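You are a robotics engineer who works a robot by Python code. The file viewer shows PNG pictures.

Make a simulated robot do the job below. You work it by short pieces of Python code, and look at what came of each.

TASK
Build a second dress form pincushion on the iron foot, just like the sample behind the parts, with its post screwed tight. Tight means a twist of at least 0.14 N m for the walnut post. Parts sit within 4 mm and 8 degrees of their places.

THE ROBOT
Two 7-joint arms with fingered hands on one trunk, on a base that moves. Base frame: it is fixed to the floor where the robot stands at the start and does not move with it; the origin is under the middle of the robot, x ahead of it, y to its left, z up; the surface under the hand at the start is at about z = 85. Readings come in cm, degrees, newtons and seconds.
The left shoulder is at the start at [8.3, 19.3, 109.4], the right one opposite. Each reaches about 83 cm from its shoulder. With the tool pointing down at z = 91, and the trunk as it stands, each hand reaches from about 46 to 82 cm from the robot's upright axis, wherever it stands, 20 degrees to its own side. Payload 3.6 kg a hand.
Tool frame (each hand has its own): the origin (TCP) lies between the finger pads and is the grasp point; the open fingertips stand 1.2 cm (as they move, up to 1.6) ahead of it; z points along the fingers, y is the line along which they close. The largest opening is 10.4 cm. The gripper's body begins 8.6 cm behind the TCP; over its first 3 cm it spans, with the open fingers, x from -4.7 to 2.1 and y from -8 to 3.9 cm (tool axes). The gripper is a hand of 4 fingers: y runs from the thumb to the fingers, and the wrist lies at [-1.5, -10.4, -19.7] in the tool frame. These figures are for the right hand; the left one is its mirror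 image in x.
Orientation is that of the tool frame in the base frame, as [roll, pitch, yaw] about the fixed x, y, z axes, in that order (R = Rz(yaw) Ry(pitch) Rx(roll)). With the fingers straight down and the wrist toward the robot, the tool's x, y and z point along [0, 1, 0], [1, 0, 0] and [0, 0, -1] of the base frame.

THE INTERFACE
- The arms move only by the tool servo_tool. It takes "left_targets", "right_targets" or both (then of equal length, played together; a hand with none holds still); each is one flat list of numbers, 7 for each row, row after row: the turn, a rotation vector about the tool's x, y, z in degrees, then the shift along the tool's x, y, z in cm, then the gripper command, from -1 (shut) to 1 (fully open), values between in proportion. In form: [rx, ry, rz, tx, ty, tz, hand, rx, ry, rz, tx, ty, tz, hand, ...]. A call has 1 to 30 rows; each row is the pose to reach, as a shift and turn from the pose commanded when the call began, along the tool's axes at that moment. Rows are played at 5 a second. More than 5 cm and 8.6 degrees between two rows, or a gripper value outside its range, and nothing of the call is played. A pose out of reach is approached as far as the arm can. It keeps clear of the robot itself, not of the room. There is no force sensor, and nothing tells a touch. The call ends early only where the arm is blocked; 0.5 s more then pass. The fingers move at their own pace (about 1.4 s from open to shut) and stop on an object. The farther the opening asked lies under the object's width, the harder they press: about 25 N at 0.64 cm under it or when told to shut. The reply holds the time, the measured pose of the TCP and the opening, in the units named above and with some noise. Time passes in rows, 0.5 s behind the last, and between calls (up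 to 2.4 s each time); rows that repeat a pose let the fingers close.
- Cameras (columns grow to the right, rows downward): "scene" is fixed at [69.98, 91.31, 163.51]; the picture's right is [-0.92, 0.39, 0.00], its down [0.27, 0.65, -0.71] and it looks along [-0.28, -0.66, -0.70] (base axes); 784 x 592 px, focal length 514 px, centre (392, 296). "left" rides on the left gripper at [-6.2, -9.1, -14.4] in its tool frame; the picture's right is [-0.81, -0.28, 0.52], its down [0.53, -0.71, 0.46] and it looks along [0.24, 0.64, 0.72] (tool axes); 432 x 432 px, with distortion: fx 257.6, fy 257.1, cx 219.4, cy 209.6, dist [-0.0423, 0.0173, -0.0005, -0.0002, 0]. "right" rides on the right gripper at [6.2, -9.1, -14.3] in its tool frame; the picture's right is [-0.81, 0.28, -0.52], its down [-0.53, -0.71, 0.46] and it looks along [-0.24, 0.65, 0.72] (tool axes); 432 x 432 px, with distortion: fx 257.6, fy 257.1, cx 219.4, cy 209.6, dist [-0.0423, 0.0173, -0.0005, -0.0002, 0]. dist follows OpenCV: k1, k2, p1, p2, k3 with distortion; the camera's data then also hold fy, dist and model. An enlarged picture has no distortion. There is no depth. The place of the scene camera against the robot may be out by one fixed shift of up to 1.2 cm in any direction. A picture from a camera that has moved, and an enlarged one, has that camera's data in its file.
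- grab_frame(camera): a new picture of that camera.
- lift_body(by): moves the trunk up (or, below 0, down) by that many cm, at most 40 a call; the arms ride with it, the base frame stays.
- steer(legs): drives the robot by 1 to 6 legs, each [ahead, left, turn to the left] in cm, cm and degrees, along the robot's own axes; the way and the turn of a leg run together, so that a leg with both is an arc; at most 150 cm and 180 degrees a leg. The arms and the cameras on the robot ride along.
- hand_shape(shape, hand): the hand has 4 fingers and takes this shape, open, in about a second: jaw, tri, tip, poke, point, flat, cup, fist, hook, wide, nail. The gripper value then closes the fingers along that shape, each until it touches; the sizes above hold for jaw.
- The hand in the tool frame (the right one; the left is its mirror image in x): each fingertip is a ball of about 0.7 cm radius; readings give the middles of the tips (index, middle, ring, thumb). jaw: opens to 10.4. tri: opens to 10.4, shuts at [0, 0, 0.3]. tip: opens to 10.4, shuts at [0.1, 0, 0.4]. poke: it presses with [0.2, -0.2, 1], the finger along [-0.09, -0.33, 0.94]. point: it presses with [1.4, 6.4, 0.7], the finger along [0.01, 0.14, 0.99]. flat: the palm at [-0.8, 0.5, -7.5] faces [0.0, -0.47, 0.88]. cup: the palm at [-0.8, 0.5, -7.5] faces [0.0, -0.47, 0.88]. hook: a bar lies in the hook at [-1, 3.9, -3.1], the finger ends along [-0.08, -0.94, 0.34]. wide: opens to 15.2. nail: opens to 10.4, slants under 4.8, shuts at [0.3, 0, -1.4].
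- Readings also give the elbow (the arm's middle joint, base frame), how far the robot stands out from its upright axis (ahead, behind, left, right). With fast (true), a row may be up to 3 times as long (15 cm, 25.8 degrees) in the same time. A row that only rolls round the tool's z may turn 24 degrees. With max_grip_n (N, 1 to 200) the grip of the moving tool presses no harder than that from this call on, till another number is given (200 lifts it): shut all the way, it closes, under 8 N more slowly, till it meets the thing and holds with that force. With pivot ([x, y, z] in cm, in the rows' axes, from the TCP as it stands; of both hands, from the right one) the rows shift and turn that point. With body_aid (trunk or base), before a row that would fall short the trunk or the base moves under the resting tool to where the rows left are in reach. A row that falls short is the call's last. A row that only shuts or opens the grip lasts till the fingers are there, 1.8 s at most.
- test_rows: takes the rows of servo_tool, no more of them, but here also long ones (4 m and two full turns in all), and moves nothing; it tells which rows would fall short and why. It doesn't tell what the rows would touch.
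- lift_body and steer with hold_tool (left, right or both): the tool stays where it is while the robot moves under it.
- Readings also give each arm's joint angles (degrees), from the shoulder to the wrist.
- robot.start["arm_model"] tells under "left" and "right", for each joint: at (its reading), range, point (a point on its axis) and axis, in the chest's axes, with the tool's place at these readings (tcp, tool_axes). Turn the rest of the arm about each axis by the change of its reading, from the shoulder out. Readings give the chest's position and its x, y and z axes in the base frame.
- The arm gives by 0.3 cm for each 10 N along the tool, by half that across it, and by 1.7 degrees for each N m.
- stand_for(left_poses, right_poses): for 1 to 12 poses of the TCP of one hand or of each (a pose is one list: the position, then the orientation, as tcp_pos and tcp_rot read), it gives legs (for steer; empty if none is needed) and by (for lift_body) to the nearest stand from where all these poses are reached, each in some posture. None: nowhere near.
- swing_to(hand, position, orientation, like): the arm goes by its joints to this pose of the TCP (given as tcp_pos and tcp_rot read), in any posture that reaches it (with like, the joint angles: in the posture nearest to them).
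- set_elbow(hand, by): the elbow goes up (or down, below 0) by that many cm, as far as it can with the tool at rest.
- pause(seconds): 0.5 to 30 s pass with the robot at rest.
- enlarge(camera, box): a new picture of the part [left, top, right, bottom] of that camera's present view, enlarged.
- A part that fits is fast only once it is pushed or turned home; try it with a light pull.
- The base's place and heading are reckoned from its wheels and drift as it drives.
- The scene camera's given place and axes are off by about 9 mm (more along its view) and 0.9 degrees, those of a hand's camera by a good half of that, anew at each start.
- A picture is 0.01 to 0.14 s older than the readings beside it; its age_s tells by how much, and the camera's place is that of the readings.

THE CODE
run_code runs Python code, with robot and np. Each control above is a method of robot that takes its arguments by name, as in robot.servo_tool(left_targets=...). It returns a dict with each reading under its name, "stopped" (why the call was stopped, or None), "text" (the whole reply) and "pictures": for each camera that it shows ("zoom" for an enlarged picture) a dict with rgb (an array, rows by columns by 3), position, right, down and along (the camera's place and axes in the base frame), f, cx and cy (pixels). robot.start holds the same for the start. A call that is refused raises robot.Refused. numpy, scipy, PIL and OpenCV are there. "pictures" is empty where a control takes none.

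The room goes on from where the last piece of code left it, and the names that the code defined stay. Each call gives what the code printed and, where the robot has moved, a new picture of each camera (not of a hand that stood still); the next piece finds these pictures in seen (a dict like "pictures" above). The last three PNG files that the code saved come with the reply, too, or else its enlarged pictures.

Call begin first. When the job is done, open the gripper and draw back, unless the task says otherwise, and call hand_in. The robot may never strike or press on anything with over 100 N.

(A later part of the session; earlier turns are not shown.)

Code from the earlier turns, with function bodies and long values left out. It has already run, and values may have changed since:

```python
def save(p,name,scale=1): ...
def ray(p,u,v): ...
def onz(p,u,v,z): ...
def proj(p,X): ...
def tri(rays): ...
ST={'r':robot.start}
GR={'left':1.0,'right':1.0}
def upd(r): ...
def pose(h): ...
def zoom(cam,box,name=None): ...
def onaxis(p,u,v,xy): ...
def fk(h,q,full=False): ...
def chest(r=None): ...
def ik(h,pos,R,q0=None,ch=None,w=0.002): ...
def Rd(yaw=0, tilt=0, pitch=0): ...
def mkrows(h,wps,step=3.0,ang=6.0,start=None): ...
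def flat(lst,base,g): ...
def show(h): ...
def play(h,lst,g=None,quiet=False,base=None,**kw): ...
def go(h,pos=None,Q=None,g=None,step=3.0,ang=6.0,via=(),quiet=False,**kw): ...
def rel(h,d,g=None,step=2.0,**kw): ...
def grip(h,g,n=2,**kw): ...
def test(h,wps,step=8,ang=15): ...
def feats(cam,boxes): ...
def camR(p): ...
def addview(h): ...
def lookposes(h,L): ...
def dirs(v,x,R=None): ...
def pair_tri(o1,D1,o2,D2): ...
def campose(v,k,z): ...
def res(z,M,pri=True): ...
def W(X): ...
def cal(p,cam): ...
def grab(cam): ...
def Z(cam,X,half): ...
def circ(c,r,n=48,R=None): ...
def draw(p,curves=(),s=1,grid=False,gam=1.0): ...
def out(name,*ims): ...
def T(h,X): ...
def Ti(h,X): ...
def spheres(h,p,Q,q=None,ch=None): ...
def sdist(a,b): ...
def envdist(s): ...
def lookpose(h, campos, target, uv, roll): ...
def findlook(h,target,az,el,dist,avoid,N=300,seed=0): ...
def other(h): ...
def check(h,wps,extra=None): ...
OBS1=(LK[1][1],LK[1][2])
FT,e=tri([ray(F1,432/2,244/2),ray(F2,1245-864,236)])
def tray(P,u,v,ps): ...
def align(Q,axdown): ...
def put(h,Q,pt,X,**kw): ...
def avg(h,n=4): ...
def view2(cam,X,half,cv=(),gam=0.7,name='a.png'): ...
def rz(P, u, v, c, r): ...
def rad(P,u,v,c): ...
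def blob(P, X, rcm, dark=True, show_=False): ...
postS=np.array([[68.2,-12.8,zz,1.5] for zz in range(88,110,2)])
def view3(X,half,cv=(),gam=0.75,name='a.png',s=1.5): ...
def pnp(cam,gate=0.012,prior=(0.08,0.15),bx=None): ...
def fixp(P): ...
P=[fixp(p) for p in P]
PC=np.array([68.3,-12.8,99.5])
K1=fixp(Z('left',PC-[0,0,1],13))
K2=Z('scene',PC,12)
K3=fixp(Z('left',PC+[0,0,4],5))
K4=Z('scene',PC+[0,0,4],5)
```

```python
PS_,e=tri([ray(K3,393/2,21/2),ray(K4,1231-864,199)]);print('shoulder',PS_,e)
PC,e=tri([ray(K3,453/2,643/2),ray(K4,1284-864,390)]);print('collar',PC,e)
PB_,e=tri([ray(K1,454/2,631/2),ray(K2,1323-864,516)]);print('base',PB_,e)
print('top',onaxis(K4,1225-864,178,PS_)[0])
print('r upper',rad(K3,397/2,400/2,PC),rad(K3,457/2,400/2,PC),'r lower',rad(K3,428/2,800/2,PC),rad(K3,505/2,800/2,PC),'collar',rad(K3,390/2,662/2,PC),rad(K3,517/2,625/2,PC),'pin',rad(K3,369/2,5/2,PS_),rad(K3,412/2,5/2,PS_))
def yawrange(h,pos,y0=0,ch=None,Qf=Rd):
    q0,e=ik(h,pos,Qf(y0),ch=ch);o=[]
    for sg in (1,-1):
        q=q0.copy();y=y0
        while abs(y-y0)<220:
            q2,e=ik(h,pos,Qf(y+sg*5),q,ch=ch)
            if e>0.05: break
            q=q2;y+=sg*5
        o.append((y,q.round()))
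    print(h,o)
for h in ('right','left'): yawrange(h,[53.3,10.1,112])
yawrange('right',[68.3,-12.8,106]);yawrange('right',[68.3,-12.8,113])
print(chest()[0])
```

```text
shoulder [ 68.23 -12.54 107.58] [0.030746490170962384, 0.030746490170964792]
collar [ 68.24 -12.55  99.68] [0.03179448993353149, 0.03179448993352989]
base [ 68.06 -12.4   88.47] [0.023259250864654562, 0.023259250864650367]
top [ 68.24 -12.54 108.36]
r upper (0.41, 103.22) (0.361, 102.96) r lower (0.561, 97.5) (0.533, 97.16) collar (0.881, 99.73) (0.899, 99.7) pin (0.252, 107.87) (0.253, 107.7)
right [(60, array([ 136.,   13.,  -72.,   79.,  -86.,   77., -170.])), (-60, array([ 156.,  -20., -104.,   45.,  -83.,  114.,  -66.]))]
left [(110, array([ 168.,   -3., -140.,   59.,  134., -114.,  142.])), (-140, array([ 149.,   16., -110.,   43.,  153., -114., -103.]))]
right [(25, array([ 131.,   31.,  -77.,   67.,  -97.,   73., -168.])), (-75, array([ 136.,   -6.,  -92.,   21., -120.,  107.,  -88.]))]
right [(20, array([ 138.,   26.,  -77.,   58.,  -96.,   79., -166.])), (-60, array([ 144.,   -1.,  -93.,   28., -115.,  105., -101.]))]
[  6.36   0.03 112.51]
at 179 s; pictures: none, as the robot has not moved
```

```python
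OBJ=np.array([np.r_[FT-[0,0,4],7],[36,0.5,88,4],[32.5,-35,88,6],[46,-39,94,5],[44,-50,93,6]])
av=np.vstack([spheres('left',[53.3,10.1,112],Rd(k)) for k in range(-130,111,30)]+[OBJ,postS,[[53.3,10.1,zz,2] for zz in range(93,112,3)]])
LK=findlook('right',FT,(185,222),(8,22),(24,40),av,N=4000,seed=1)
wp=[([58,5,118],Rd(-50)),([68.2,-12.5,116],Rd(-60)),([68.2,-12.5,106],Rd(-60))]
check('left',wp);_=test('left',wp)
```

```text
2.3 [52.62 -4.77 96.07] [156.5   28.28 127.25] [ 103.3    45.17  -75.38  134.3  -157.23   72.06 -142.58] [220.82  19.66  24.58 136.77 103.32]
-2.1 [48.67 -0.01 97.63] [128.07  -9.78 133.84] [  53.5    41.4   -35.12  135.36 -158.35   32.6  -142.15] [220.02  15.4   27.82 145.03 262.42]
env 0.6 other 10.5 extra 99.0 ikerr 3.19 margin 7 [134. -16. -69.  11.  95. -71. -33.]
8 left hand would fall short: row 6, 7, 8 (row 6: the arm is stretched; short by 6.5 cm and 4.0 degrees; no clear posture reaches the last pose from here; it does with the base 10.0 cm ahead and 0.0 to the left; it does with the tool turned by [15.0, -26.0, 0.0] degrees about the base axes; with body_aid the robot looks for a place from which the rows are in reach)
left fingertips at the last pose, as now bent (base frame): [[70.1, -17.6, 105.6], [71.6, -16.8, 105.6], [69.9, -10.5, 111.5], [65.3, -7.5, 105.7]]
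at 179 s; pictures: scene
```

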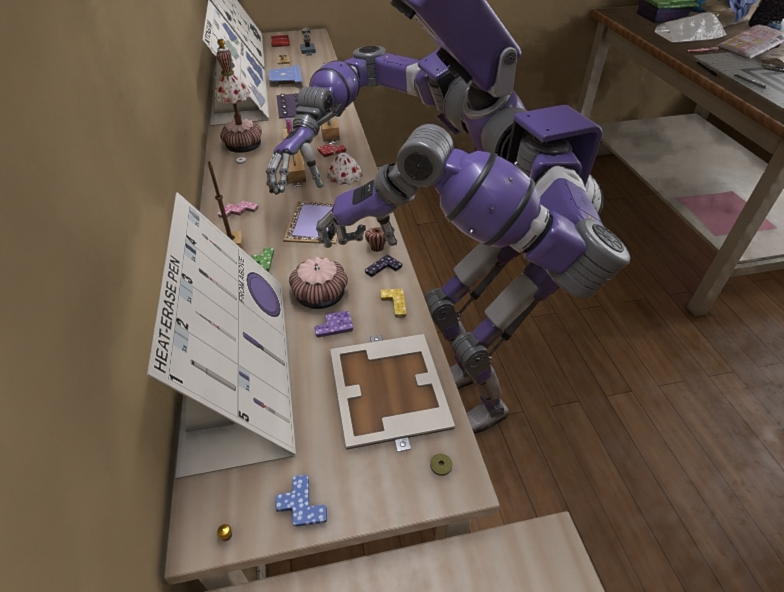

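```python
wp=[([46,30,108],OBS1[1]),OBS1]
check('left',wp)
go('left',*OBS1,via=wp[:1])
go('right',[52,-14,112],Rd(0,5))
upd(robot.hand_shape(shape='tri',hand='right'));grip('right',-0.25,n=2)
Qg=Rd(-30)
wp=[([60,-13,114],Qg),([68.2,-12.5,113],Qg),([68.2,-12.5,106],Qg),([68.2,-12.5,116],Qg),([53.3,10.1,117],Rd(55))]
check('right',wp);_=test('right',wp)
go('right',*wp[1],via=wp[:1])
upd(robot.pause(seconds=0.5));pnp('left')
PT=np.array([68.24,-12.54,108.36])
P=view3(PT,5,[PT,PS_,T('right',[0,0,0])])
```

```text
env 7.0 other 32.4 extra 99.0 ikerr 0.00 margin 1 [ 161.  121. -139.  126.  161.  -20.  -59.]
left [43.47, 27.82, 98.26] [124.2, 35.7, 54.3] w 9.73 q [163.9, 122.3, -140.8, 125.6, 157.0, -21.5, -55.2] stop None
right [52.08, -13.87, 112.05] [179.9, -5.1, 90.4] w 9.9 q [133.4, 46.4, -65.4, 110.3, -102.3, 97.2, -118.3] stop None
w 3.87 [[0.88, 2.66, 0.39], [-0.89, 2.57, 0.44], [-2.52, -0.64, -5.52], [-0.01, -2.58, 0.25]] None
env 0.9 other 18.6 extra 99.0 ikerr 0.00 margin 5 [ 137.    8.  -62.   73.  -93.   87. -167.]
14 every row is in reach
right fingertips at the last pose, as now bent (base frame): [[54.1, 12.9, 116.5], [55.6, 11.8, 116.5], [55.0, 8.2, 122.4], [51.9, 8.1, 116.6]]
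right [67.77, -12.55, 112.89] [-179.8, 0.5, 59.6] w 3.87 q [143.1, 16.1, -86.8, 56.9, -112.7, 95.8, -114.2] stop None
pnp left 146 rms 0.45 [-0.07  0.03  0.05 -0.04 -0.02  0.11]
at 190 s; pictures: scene, right, left, a.png
```

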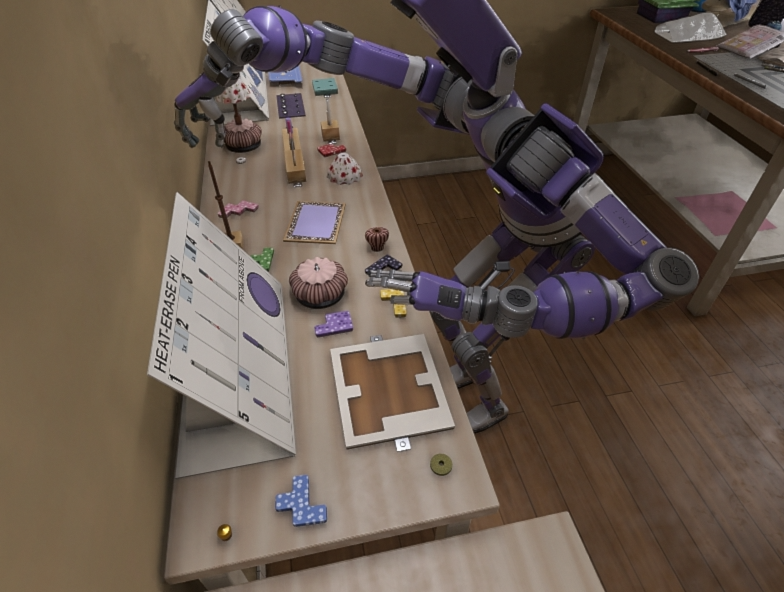

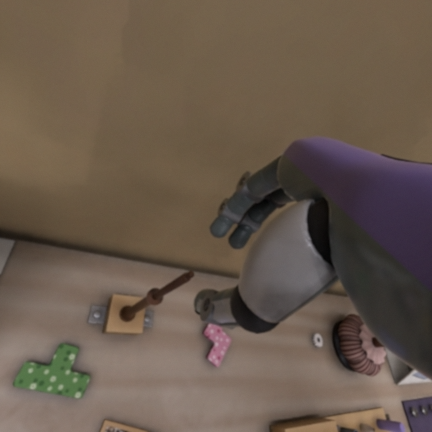

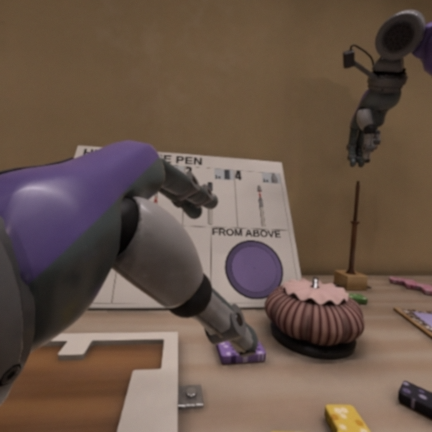

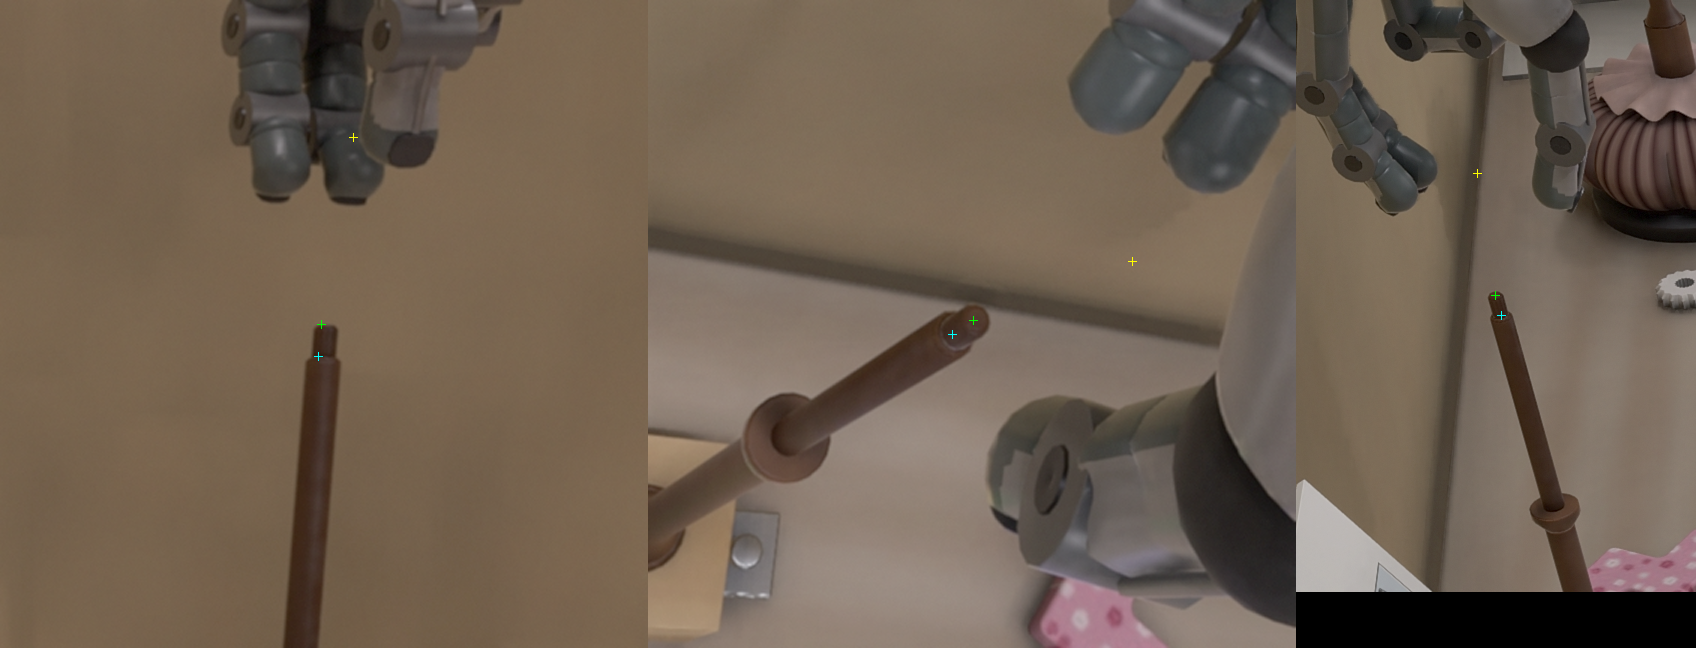

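```python
put('right',Qg,[0,0.15,0],[68.26,-12.54,110.5],step=1.5)
put('right',Qg,[0,0.15,0],[68.26,-12.54,106.2],step=1)
print(Ti('right',PT),Ti('right',PB_))
grip('right',-0.7,n=2,max_grip_n=5)
grip('right',-1,n=4,max_grip_n=5);show('right')
P=view3(PT-[0,0,2],5,[PT,PS_,T('right',[0,0,0])])
```

```text
right [68.38, -12.34, 110.53] [-179.9, -0.2, 59.8] w 3.87 q [140.8, 17.1, -87.4, 59.5, -113.7, 93.8, -111.6] stop None
right [68.2, -12.57, 106.18] [180.0, -0.2, 60.2] w 3.87 q [137.0, 20.4, -88.7, 66.4, -115.4, 91.5, -107.2] stop None
[ 0.05  0.02 -2.18] [ 0.02 -0.2  17.71]
w 1.49 [[0.95, 1.4, 0.43], [-0.9, 1.36, 0.38], [-2.52, -0.64, -5.52], [-0.02, -1.65, 0.29]] None
w 0.0 [[0.87, 0.42, 0.37], [-0.96, 0.71, 0.39], [-2.52, -0.72, -6.18], [-0.01, -0.73, 0.23]] None
right [68.19, -12.56, 106.17] [-179.9, -0.2, 60.2] w 0.0 q [137.0, 20.3, -88.7, 66.3, -115.3, 91.5, -107.3] stop None
at 195 s; pictures: scene, right, a.png
```

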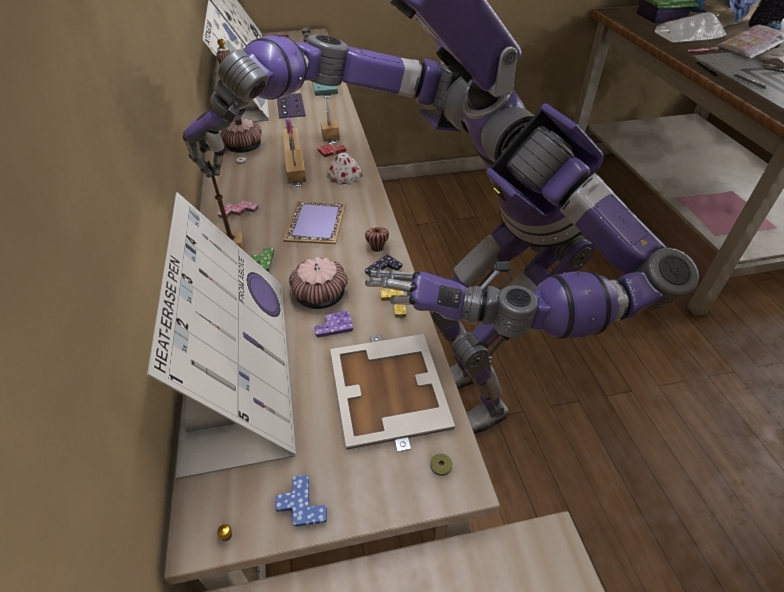

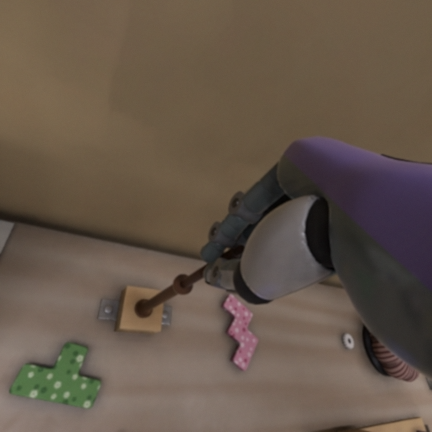

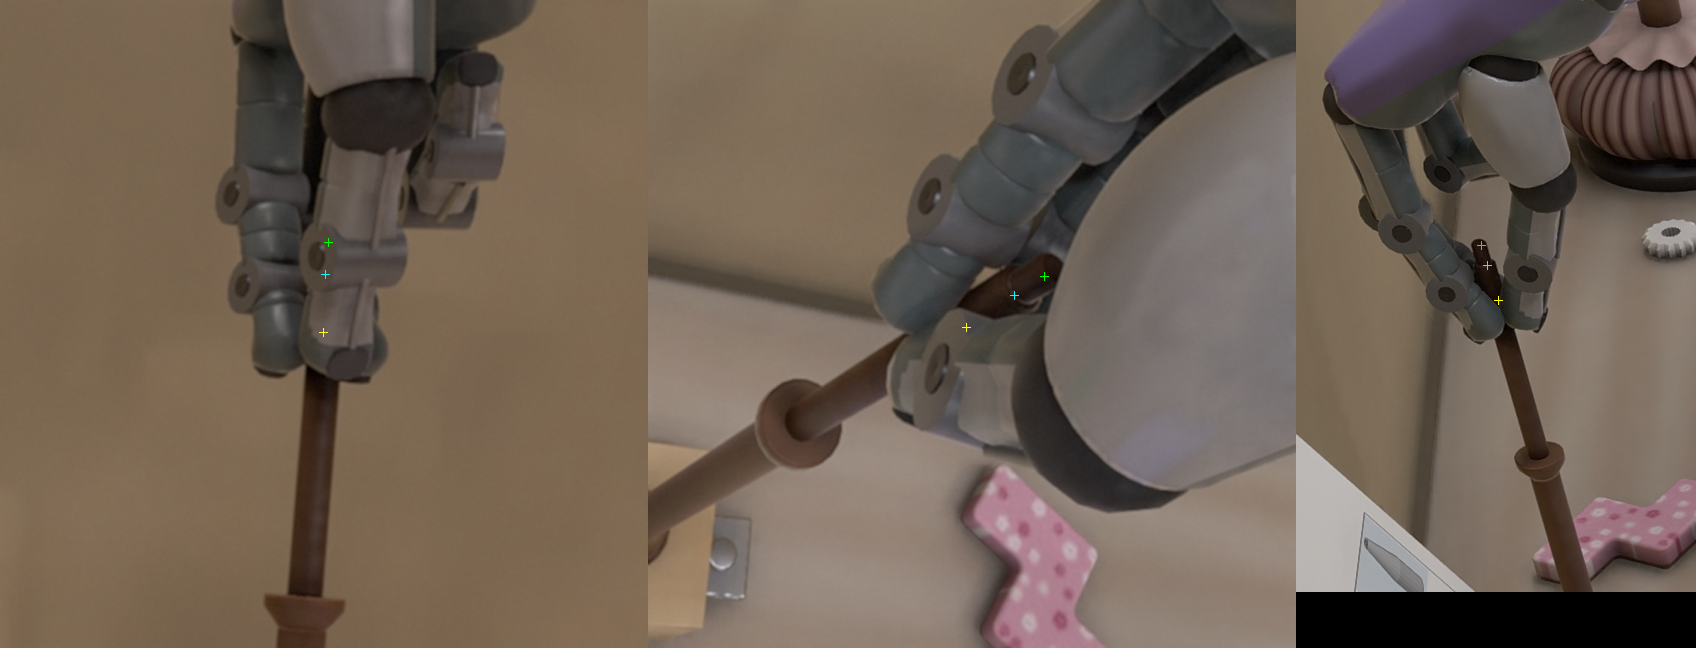

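```python
grip('right',-1,n=3,max_grip_n=12)
cin=Ti('right',PC);bin_=Ti('right',PB_)
rel('right',[0,0,1.5],step=0.4);print(ST['r']['right_fingertips'])
cv=[T('right',cin),T('right',bin_)]
P=view3(T('right',cin)-[0,0,3],13,cv)
```

```text
w 0.0 [[0.85, 0.15, 0.3], [-0.98, 0.53, 0.17], [-2.51, -0.39, -6.43], [0.06, -0.17, 0.1]] None
right [68.3, -12.41, 107.71] [-179.9, -0.1, 60.2] w 0.0 q [138.4, 19.3, -88.2, 64.1, -114.6, 92.3, -109.0] stop None
[[0.87, 0.2, 0.28], [-0.88, 0.36, 0.17], [-2.51, -0.39, -6.43], [0.06, -0.17, 0.1]]
at 198 s; pictures: scene, right, a.png
```

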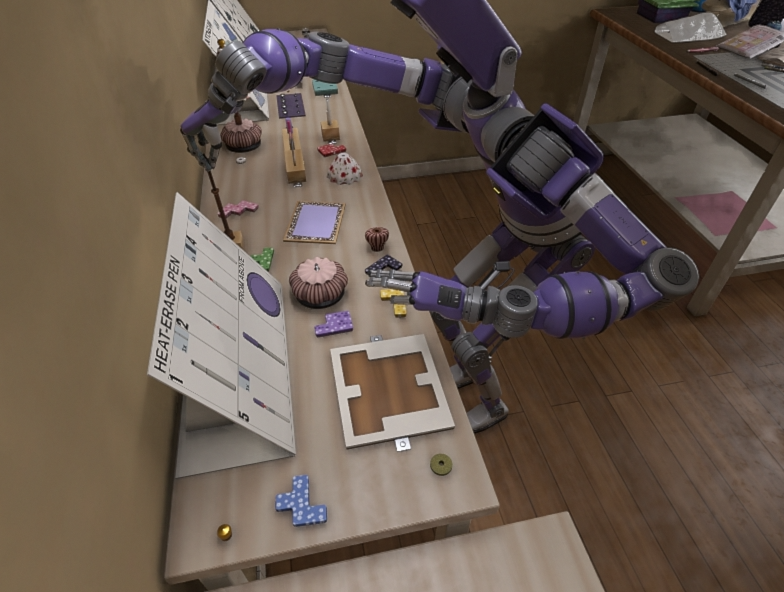

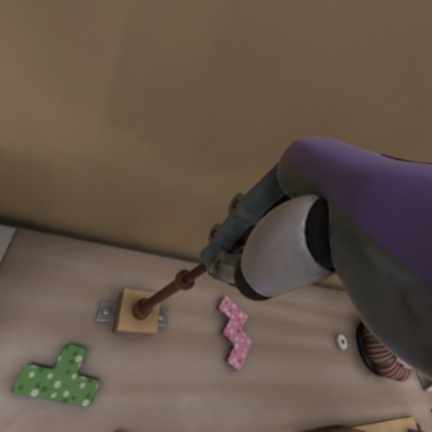

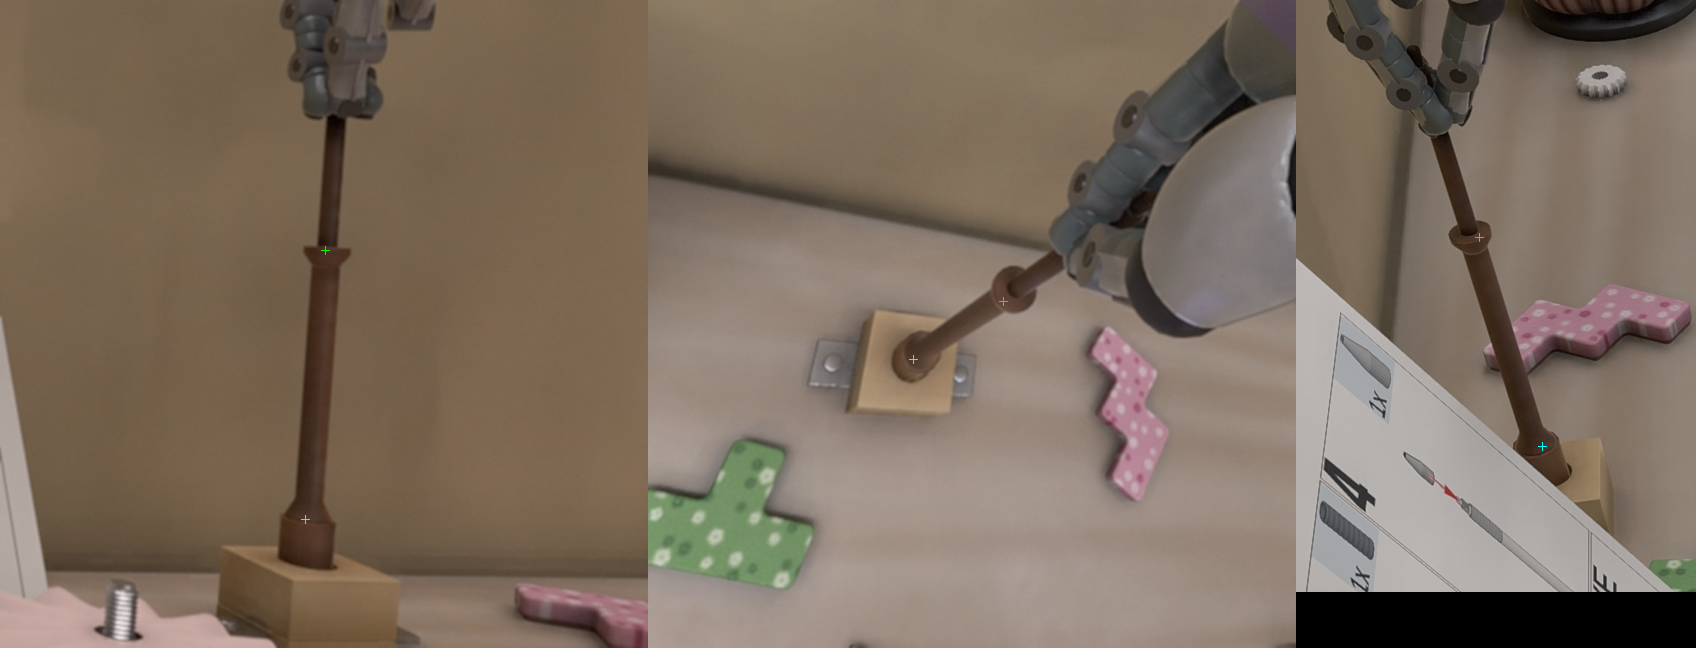

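```python
rel('right',[0,0,-1.45],step=0.4)
for g in (-0.9,-0.75,-0.4):
    grip('right',g,n=2,max_grip_n=5)
P=view3(PC+[0,0,4],7,[PC,PT])
```

```text
right [68.19, -12.43, 106.73] [179.7, -0.3, 60.3] w 0.0 q [137.4, 20.0, -88.6, 65.6, -115.2, 91.6, -107.7] stop None
w 0.56 [[0.9, 1.12, 0.32], [-0.88, 1.02, 0.4], [-2.47, -0.7, -5.53], [0.01, -1.01, 0.27]] None
w 1.53 [[0.83, 1.47, 0.45], [-0.93, 1.55, 0.4], [-2.47, -0.7, -5.53], [-0.01, -1.58, 0.31]] None
w 3.51 [[0.92, 2.42, 0.37], [-0.95, 2.52, 0.41], [-2.47, -0.7, -5.53], [-0.06, -2.41, 0.31]] None
at 202 s; pictures: scene, right, a.png
```

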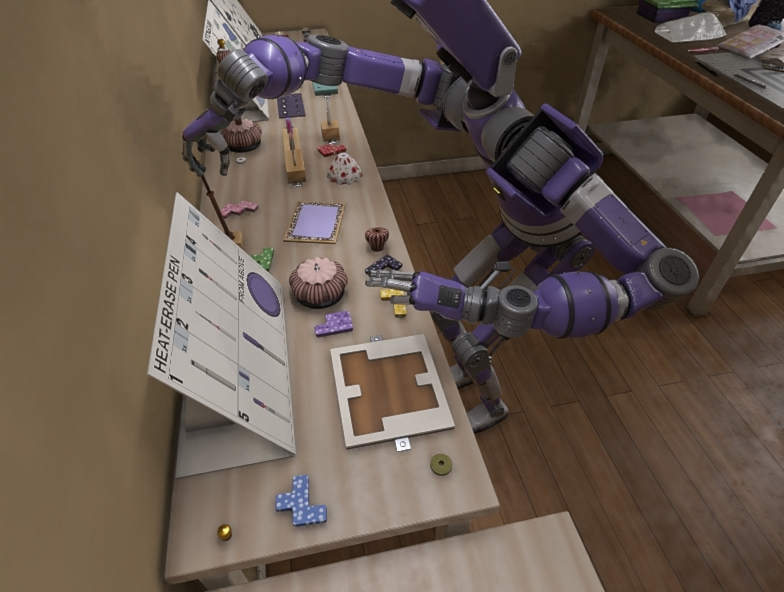

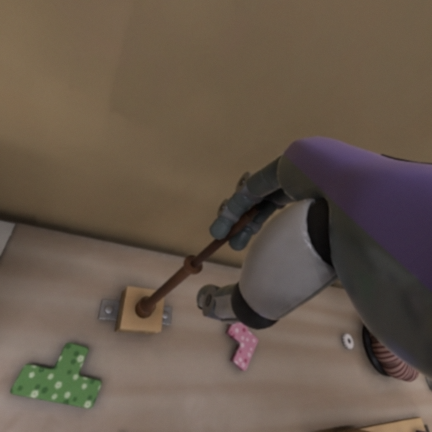

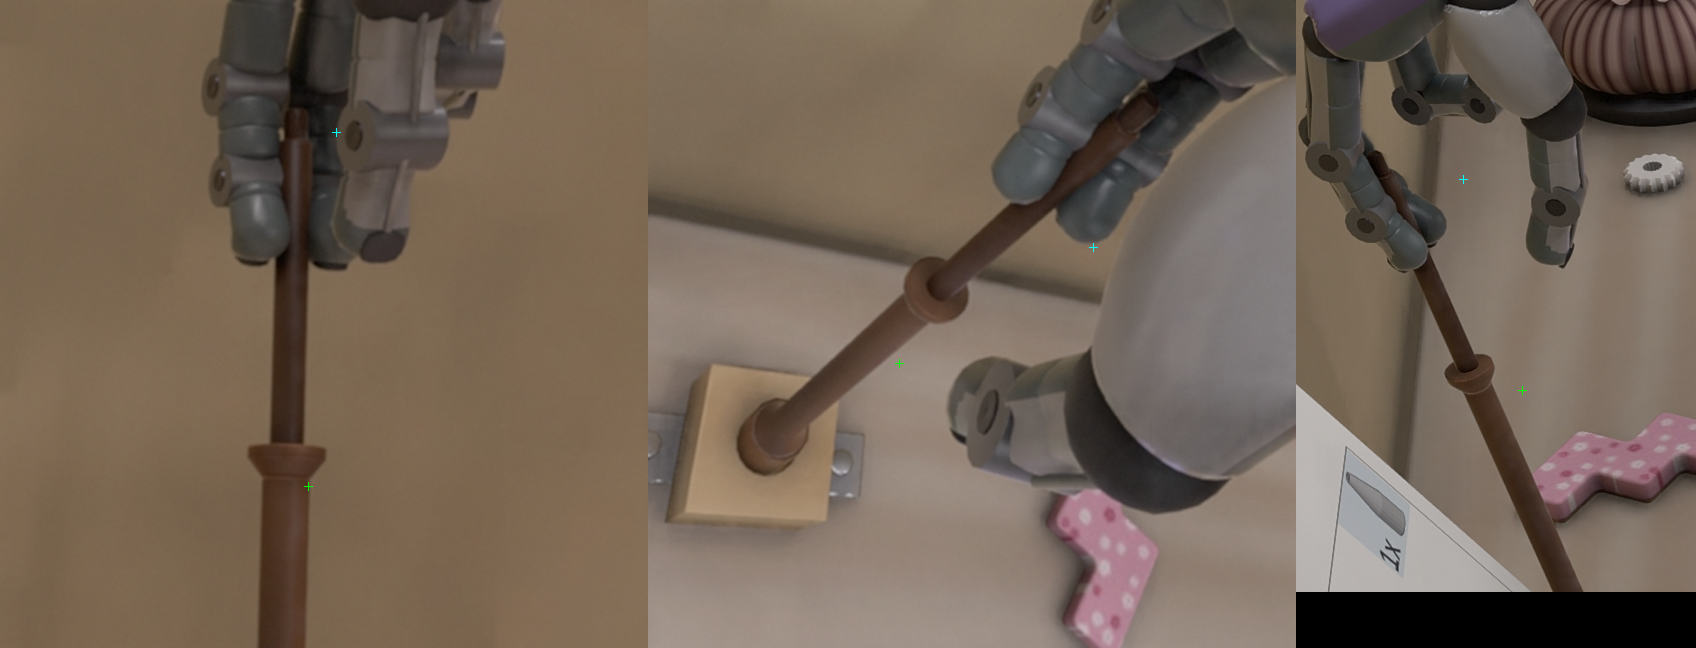

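```python
pnp('left');P=[fixp(p) for p in P]
t1,e=tri([ray(P[0],297/1.5,111/1.5),ray(P[1],(1146-648)/1.5,101/1.5),ray(P[2],1377-1296+192,156)]);print('top',t1,e,Ti('right',t1))
c1,e=tri([ray(P[0],287/1.5,447/1.5),ray(P[1],(937-648)/1.5,289/1.5),ray(P[2],1469-1296+192,369)]);print('collar',c1,e,Ti('right',c1))
a1=(t1-c1)/np.linalg.norm(t1-c1);print('tilt',np.degrees(a1),'bottom',c1-a1*13.7,'boss top',c1-a1*11.2)
Xg=c1+a1*(106.3-c1[2])/a1[2];print('at fingers',Xg,Ti('right',Xg))
d=np.array([68.2,-12.5,Xg[2]])-Xg;print(d)
rel('right',d*0.6,step=0.3)
P=view3(PC,12,[PC,PT,PB_])
```

```text
pnp left 138 rms 0.45 [-0.06  0.05  0.09 -0.02  0.02  0.08]
top [ 70.85 -13.84 109.24] [0.04438507876418673, 0.08914833590058831, 0.08199377579076085] [ 0.06  3.04 -2.88]
collar [ 69.85 -13.36 100.61] [0.04107244198249962, 0.03667583137594433, 0.06706926976175077] [-0.05  1.94  5.75]
tilt [ 6.56 -3.14 56.83] bottom [ 68.28 -12.61  87.02] boss top [ 68.57 -12.75  89.5 ]
at fingers [ 70.51 -13.68 106.3 ] [0.02 2.67 0.06]
[-2.31  1.18  0.  ]
right [66.72, -11.61, 106.32] [179.9, -0.2, 60.2] w 3.25 q [137.4, 21.2, -88.5, 70.5, -115.0, 93.3, -104.4] stop None
at 204 s; pictures: scene, right, a.png
```

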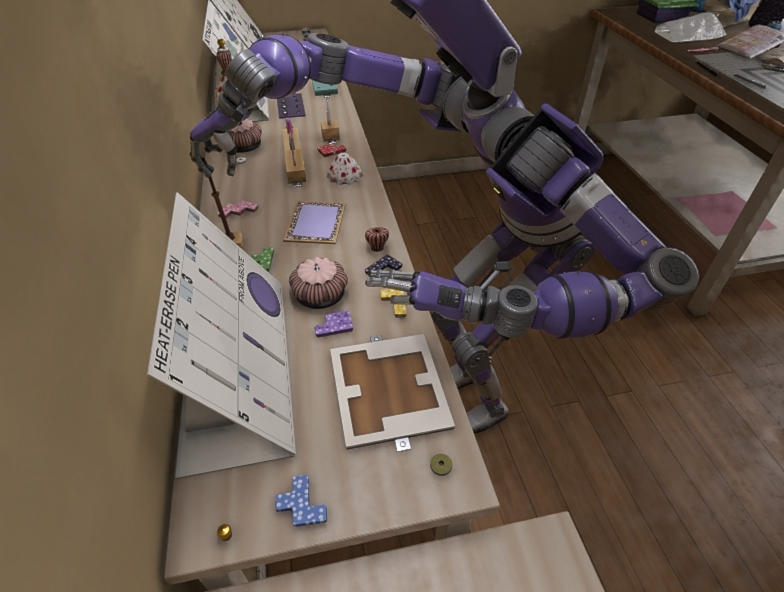

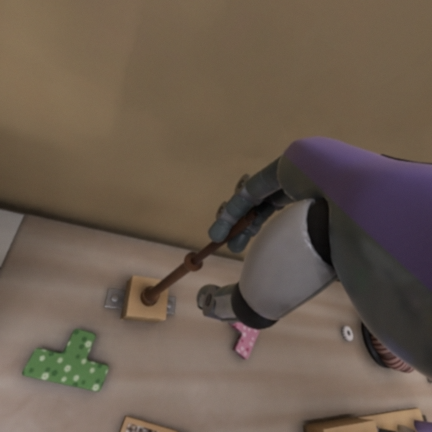

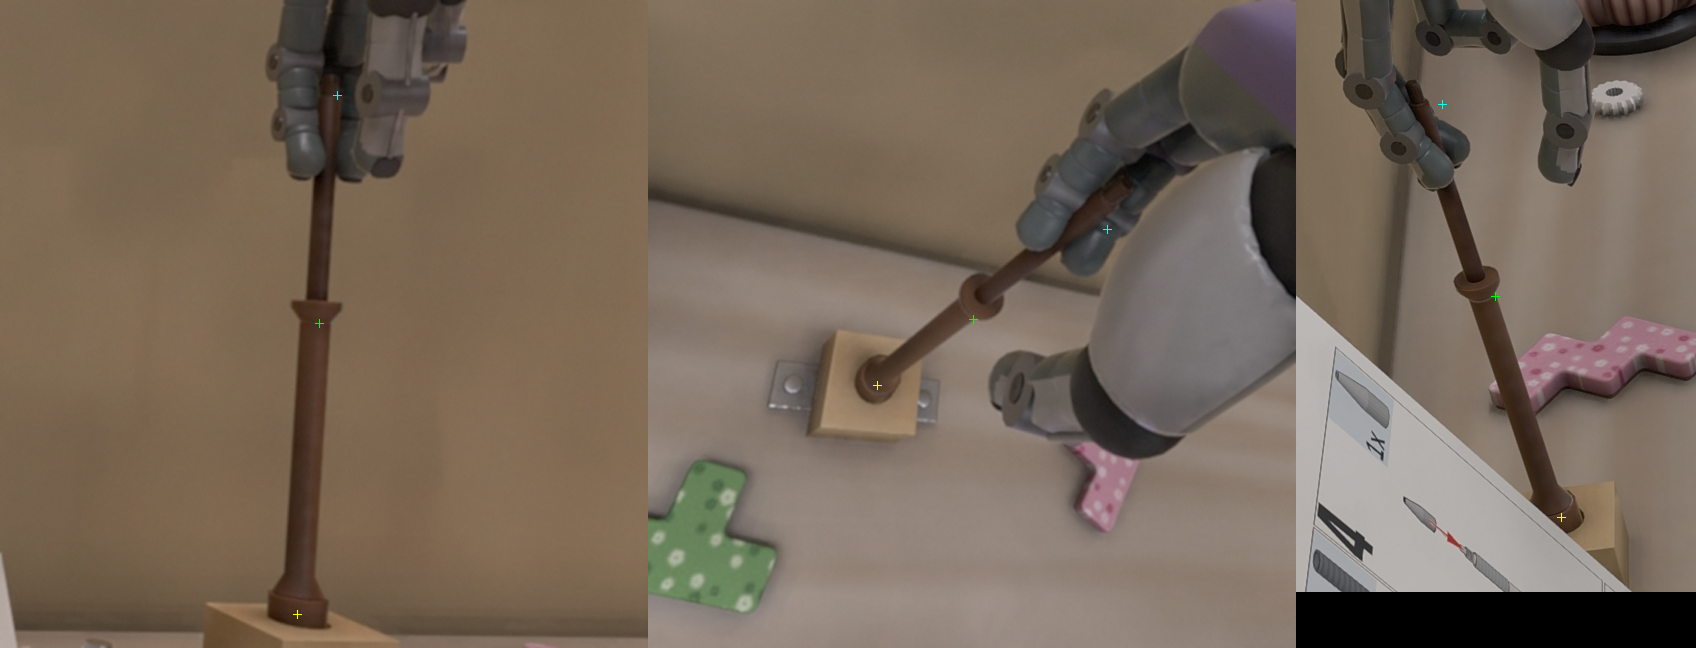

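```python
r=upd(robot.servo_tool(right_targets=[0,0,0,0,0,0,-0.5, 0,0,0,0,0,0,-0.6, 0,0,0,0,0.1,0,-0.7, 0,0,0,0,0.3,0,-0.8, 0,0,0,0,0.6,0,-0.9, 0,0,0,0,0.9,0,-1, 0,0,0,0,1.0,0,-1],max_grip_n=8));GR['right']=-1
grip('right',-1,n=3,max_grip_n=8);show('right')
rel('right',[0,0,1.2],step=0.3)
P=view3(PC,12,[PC,PT,PB_])
```

```text
w 0.65 [[0.74, 0.71, 0.23], [-0.8, 0.61, 0.23], [-2.5, -0.55, -6.5], [0.14, -0.36, -0.01]] None
right [67.72, -12.29, 106.29] [180.0, -0.2, 60.2] w 0.65 q [137.2, 20.5, -88.6, 67.4, -115.2, 92.0, -106.5] stop None
right [67.78, -12.29, 107.49] [180.0, -0.2, 60.2] w 0.65 q [138.3, 20.1, -88.2, 66.3, -114.6, 92.8, -107.6] stop None
at 209 s; pictures: scene, right, a.png
```

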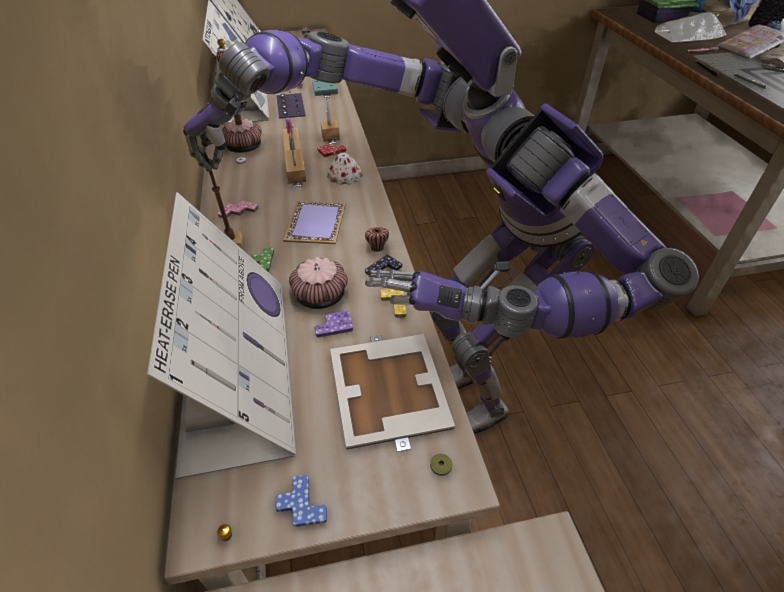

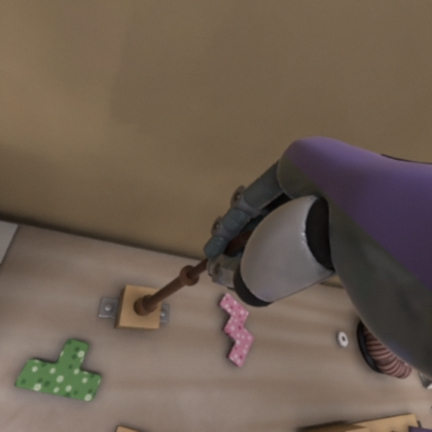

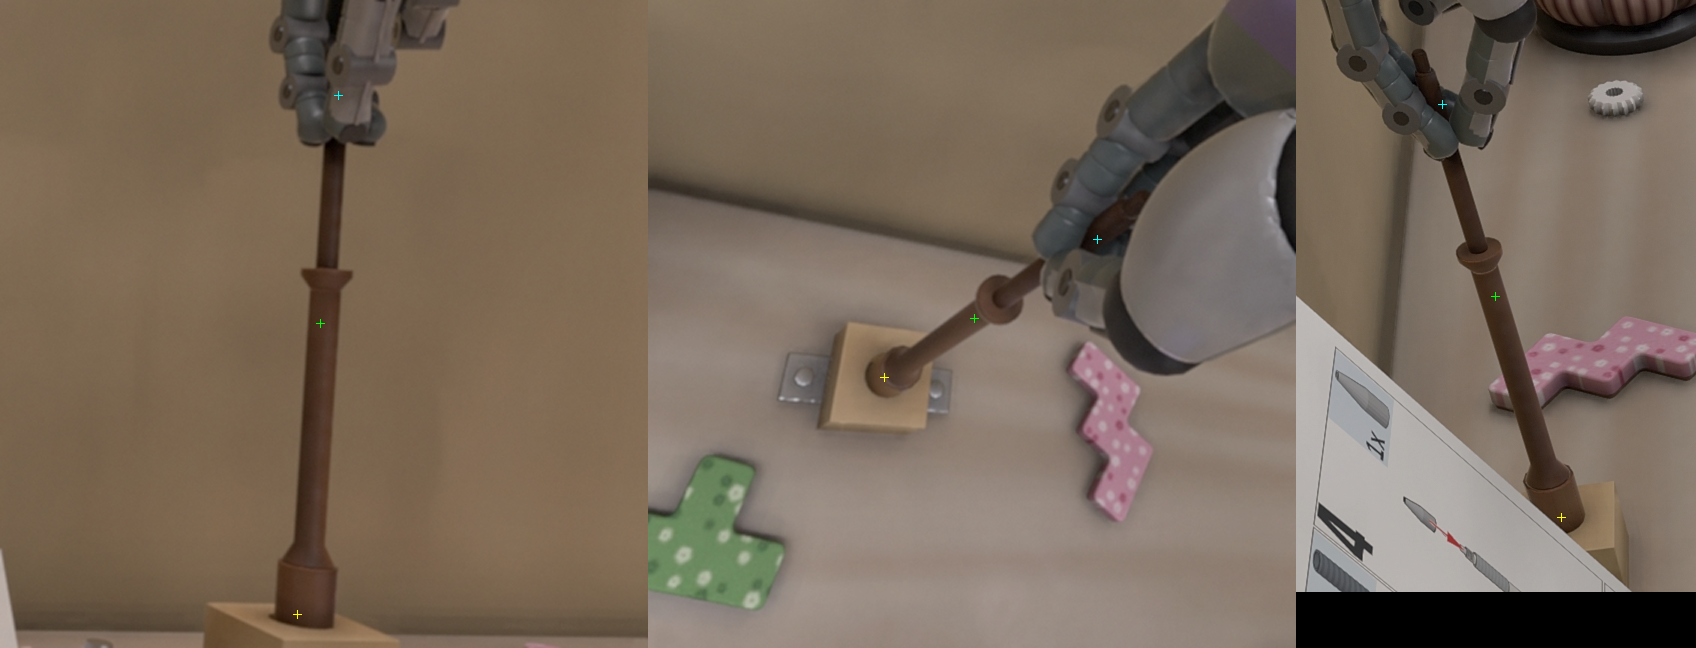

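```python
rel('right',[0,0,2],step=0.5);print(ST['r']['right_fingertips'])
rel('right',[0,0,6],step=1.2);print(ST['r']['right_fingertips'])
go('right',[58,-2,117],Rd(15),step=1.5,ang=4);print(ST['r']['right_fingertips'])
go('right',[53.3,9,117],Rd(50),step=1.5,ang=4);print(ST['r']['right_fingertips'])
upd(robot.pause(seconds=1));pnp('left')
P=view3(T('right',[0,0.5,11]),13,[FT,T('right',[0,0.5,19.4])]);P=[fixp(p) for p in P]
```

```text
right [67.77, -12.2, 109.52] [180.0, -0.2, 60.2] w 0.65 q [140.0, 18.7, -87.6, 63.3, -113.8, 93.7, -109.7] stop None
[[0.74, 0.71, 0.23], [-0.8, 0.61, 0.23], [-2.5, -0.55, -6.5], [0.14, -0.36, -0.01]]
right [67.7, -12.31, 115.46] [180.0, -0.2, 60.2] w 0.65 q [145.5, 14.3, -86.1, 53.1, -111.7, 96.4, -116.8] stop None
[[0.74, 0.71, 0.23], [-0.8, 0.61, 0.23], [-2.5, -0.55, -6.5], [0.14, -0.36, -0.01]]
right [58.17, -1.97, 117.03] [-179.6, 0.5, 105.2] w 0.65 q [144.4, 21.8, -75.4, 80.3, -98.9, 90.0, -136.1] stop None
[[0.74, 0.71, 0.23], [-0.8, 0.61, 0.23], [-2.5, -0.55, -6.5], [0.14, -0.36, -0.01]]
right [53.23, 9.08, 117.01] [179.6, 0.1, 139.7] w 0.65 q [140.5, 11.6, -68.5, 76.5, -89.6, 82.9, -160.5] stop None
[[0.74, 0.71, 0.23], [-0.8, 0.61, 0.23], [-2.5, -0.55, -6.5], [0.14, -0.36, -0.01]]
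pnp left 137 rms 0.45 [-0.05  0.01  0.05 -0.04 -0.03  0.12]
at 221 s; pictures: scene, right, a.png
```

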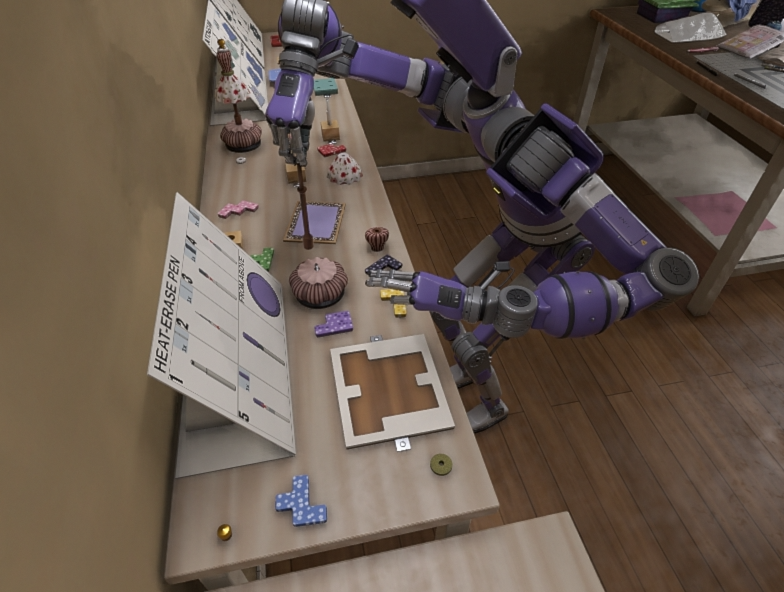

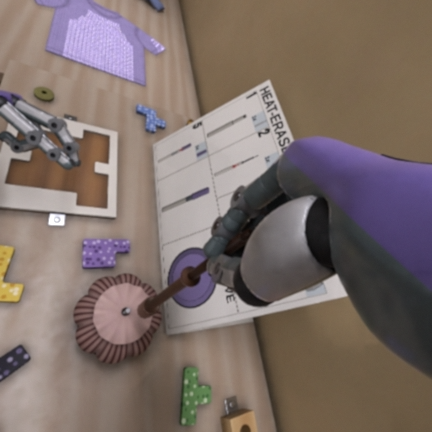

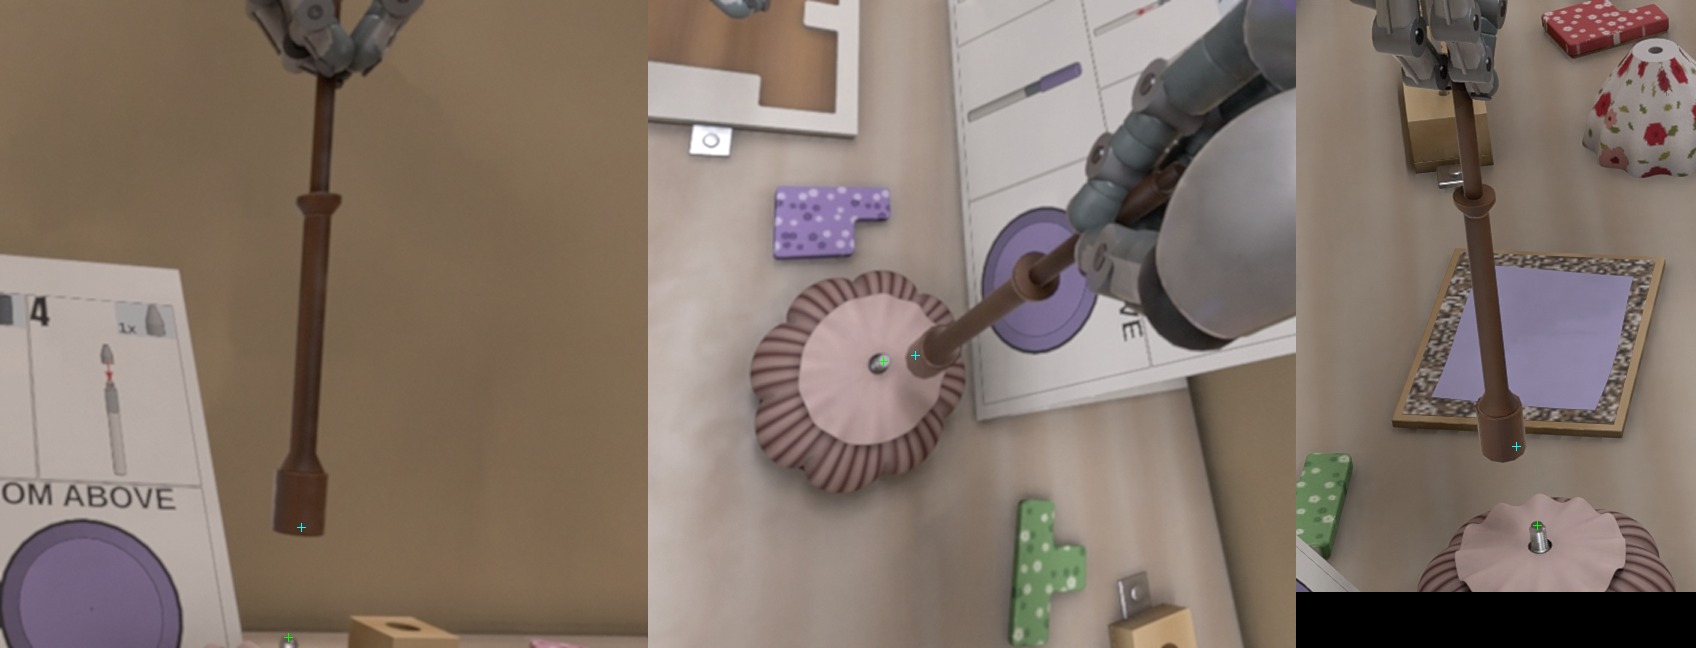

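```python
c2,e=tri([ray(P[0],319.5/1.5,196/1.5),ray(P[1],(1038-648)/1.5,275/1.5),ray(P[2],1474-1296+192,195)]);print(c2,e)
b2,e=tri([ray(P[0],298.5/1.5,533/1.5),ray(P[2],1504-1296+192,448)]);print(b2,e)
def v3(X,half,cv=(),name='a.png',gam=0.75,s=1.5,cams=('left','right','scene')):
    P=[fixp(Z(c,X,half)) for c in cams]
    out(name,*[draw(p,cv,gam=gam)[:,192:592] if p['cam']=='scene' else draw(p,cv,s=s,gam=gam) for p in P]);return P
pnp('right')
a2=(c2-b2)/np.linalg.norm(c2-b2);print(np.linalg.norm(c2-b2),np.degrees(a2))
Pa=v3(c2,2.5,[circ(c2,0.89)]);Pb=v3(b2+[0,0,1],2.5,[circ(b2,0.95),circ(b2+a2*2.3,0.95)],'b.png')
```

```text
[ 54.     9.72 111.4 ] [0.033577470840057015, 0.01495618643934719, 0.026315952807250274]
[54.22  9.23 97.39] [0.042756808805538705, 0.04275680880555146]
pnp right 235 rms 0.30 [-0.04 -0.02  0.01 -0.01  0.01 -0.  ]
14.022247614665883 [-0.91  2.01 57.25]
at 226 s; pictures: a.png, b.png
```

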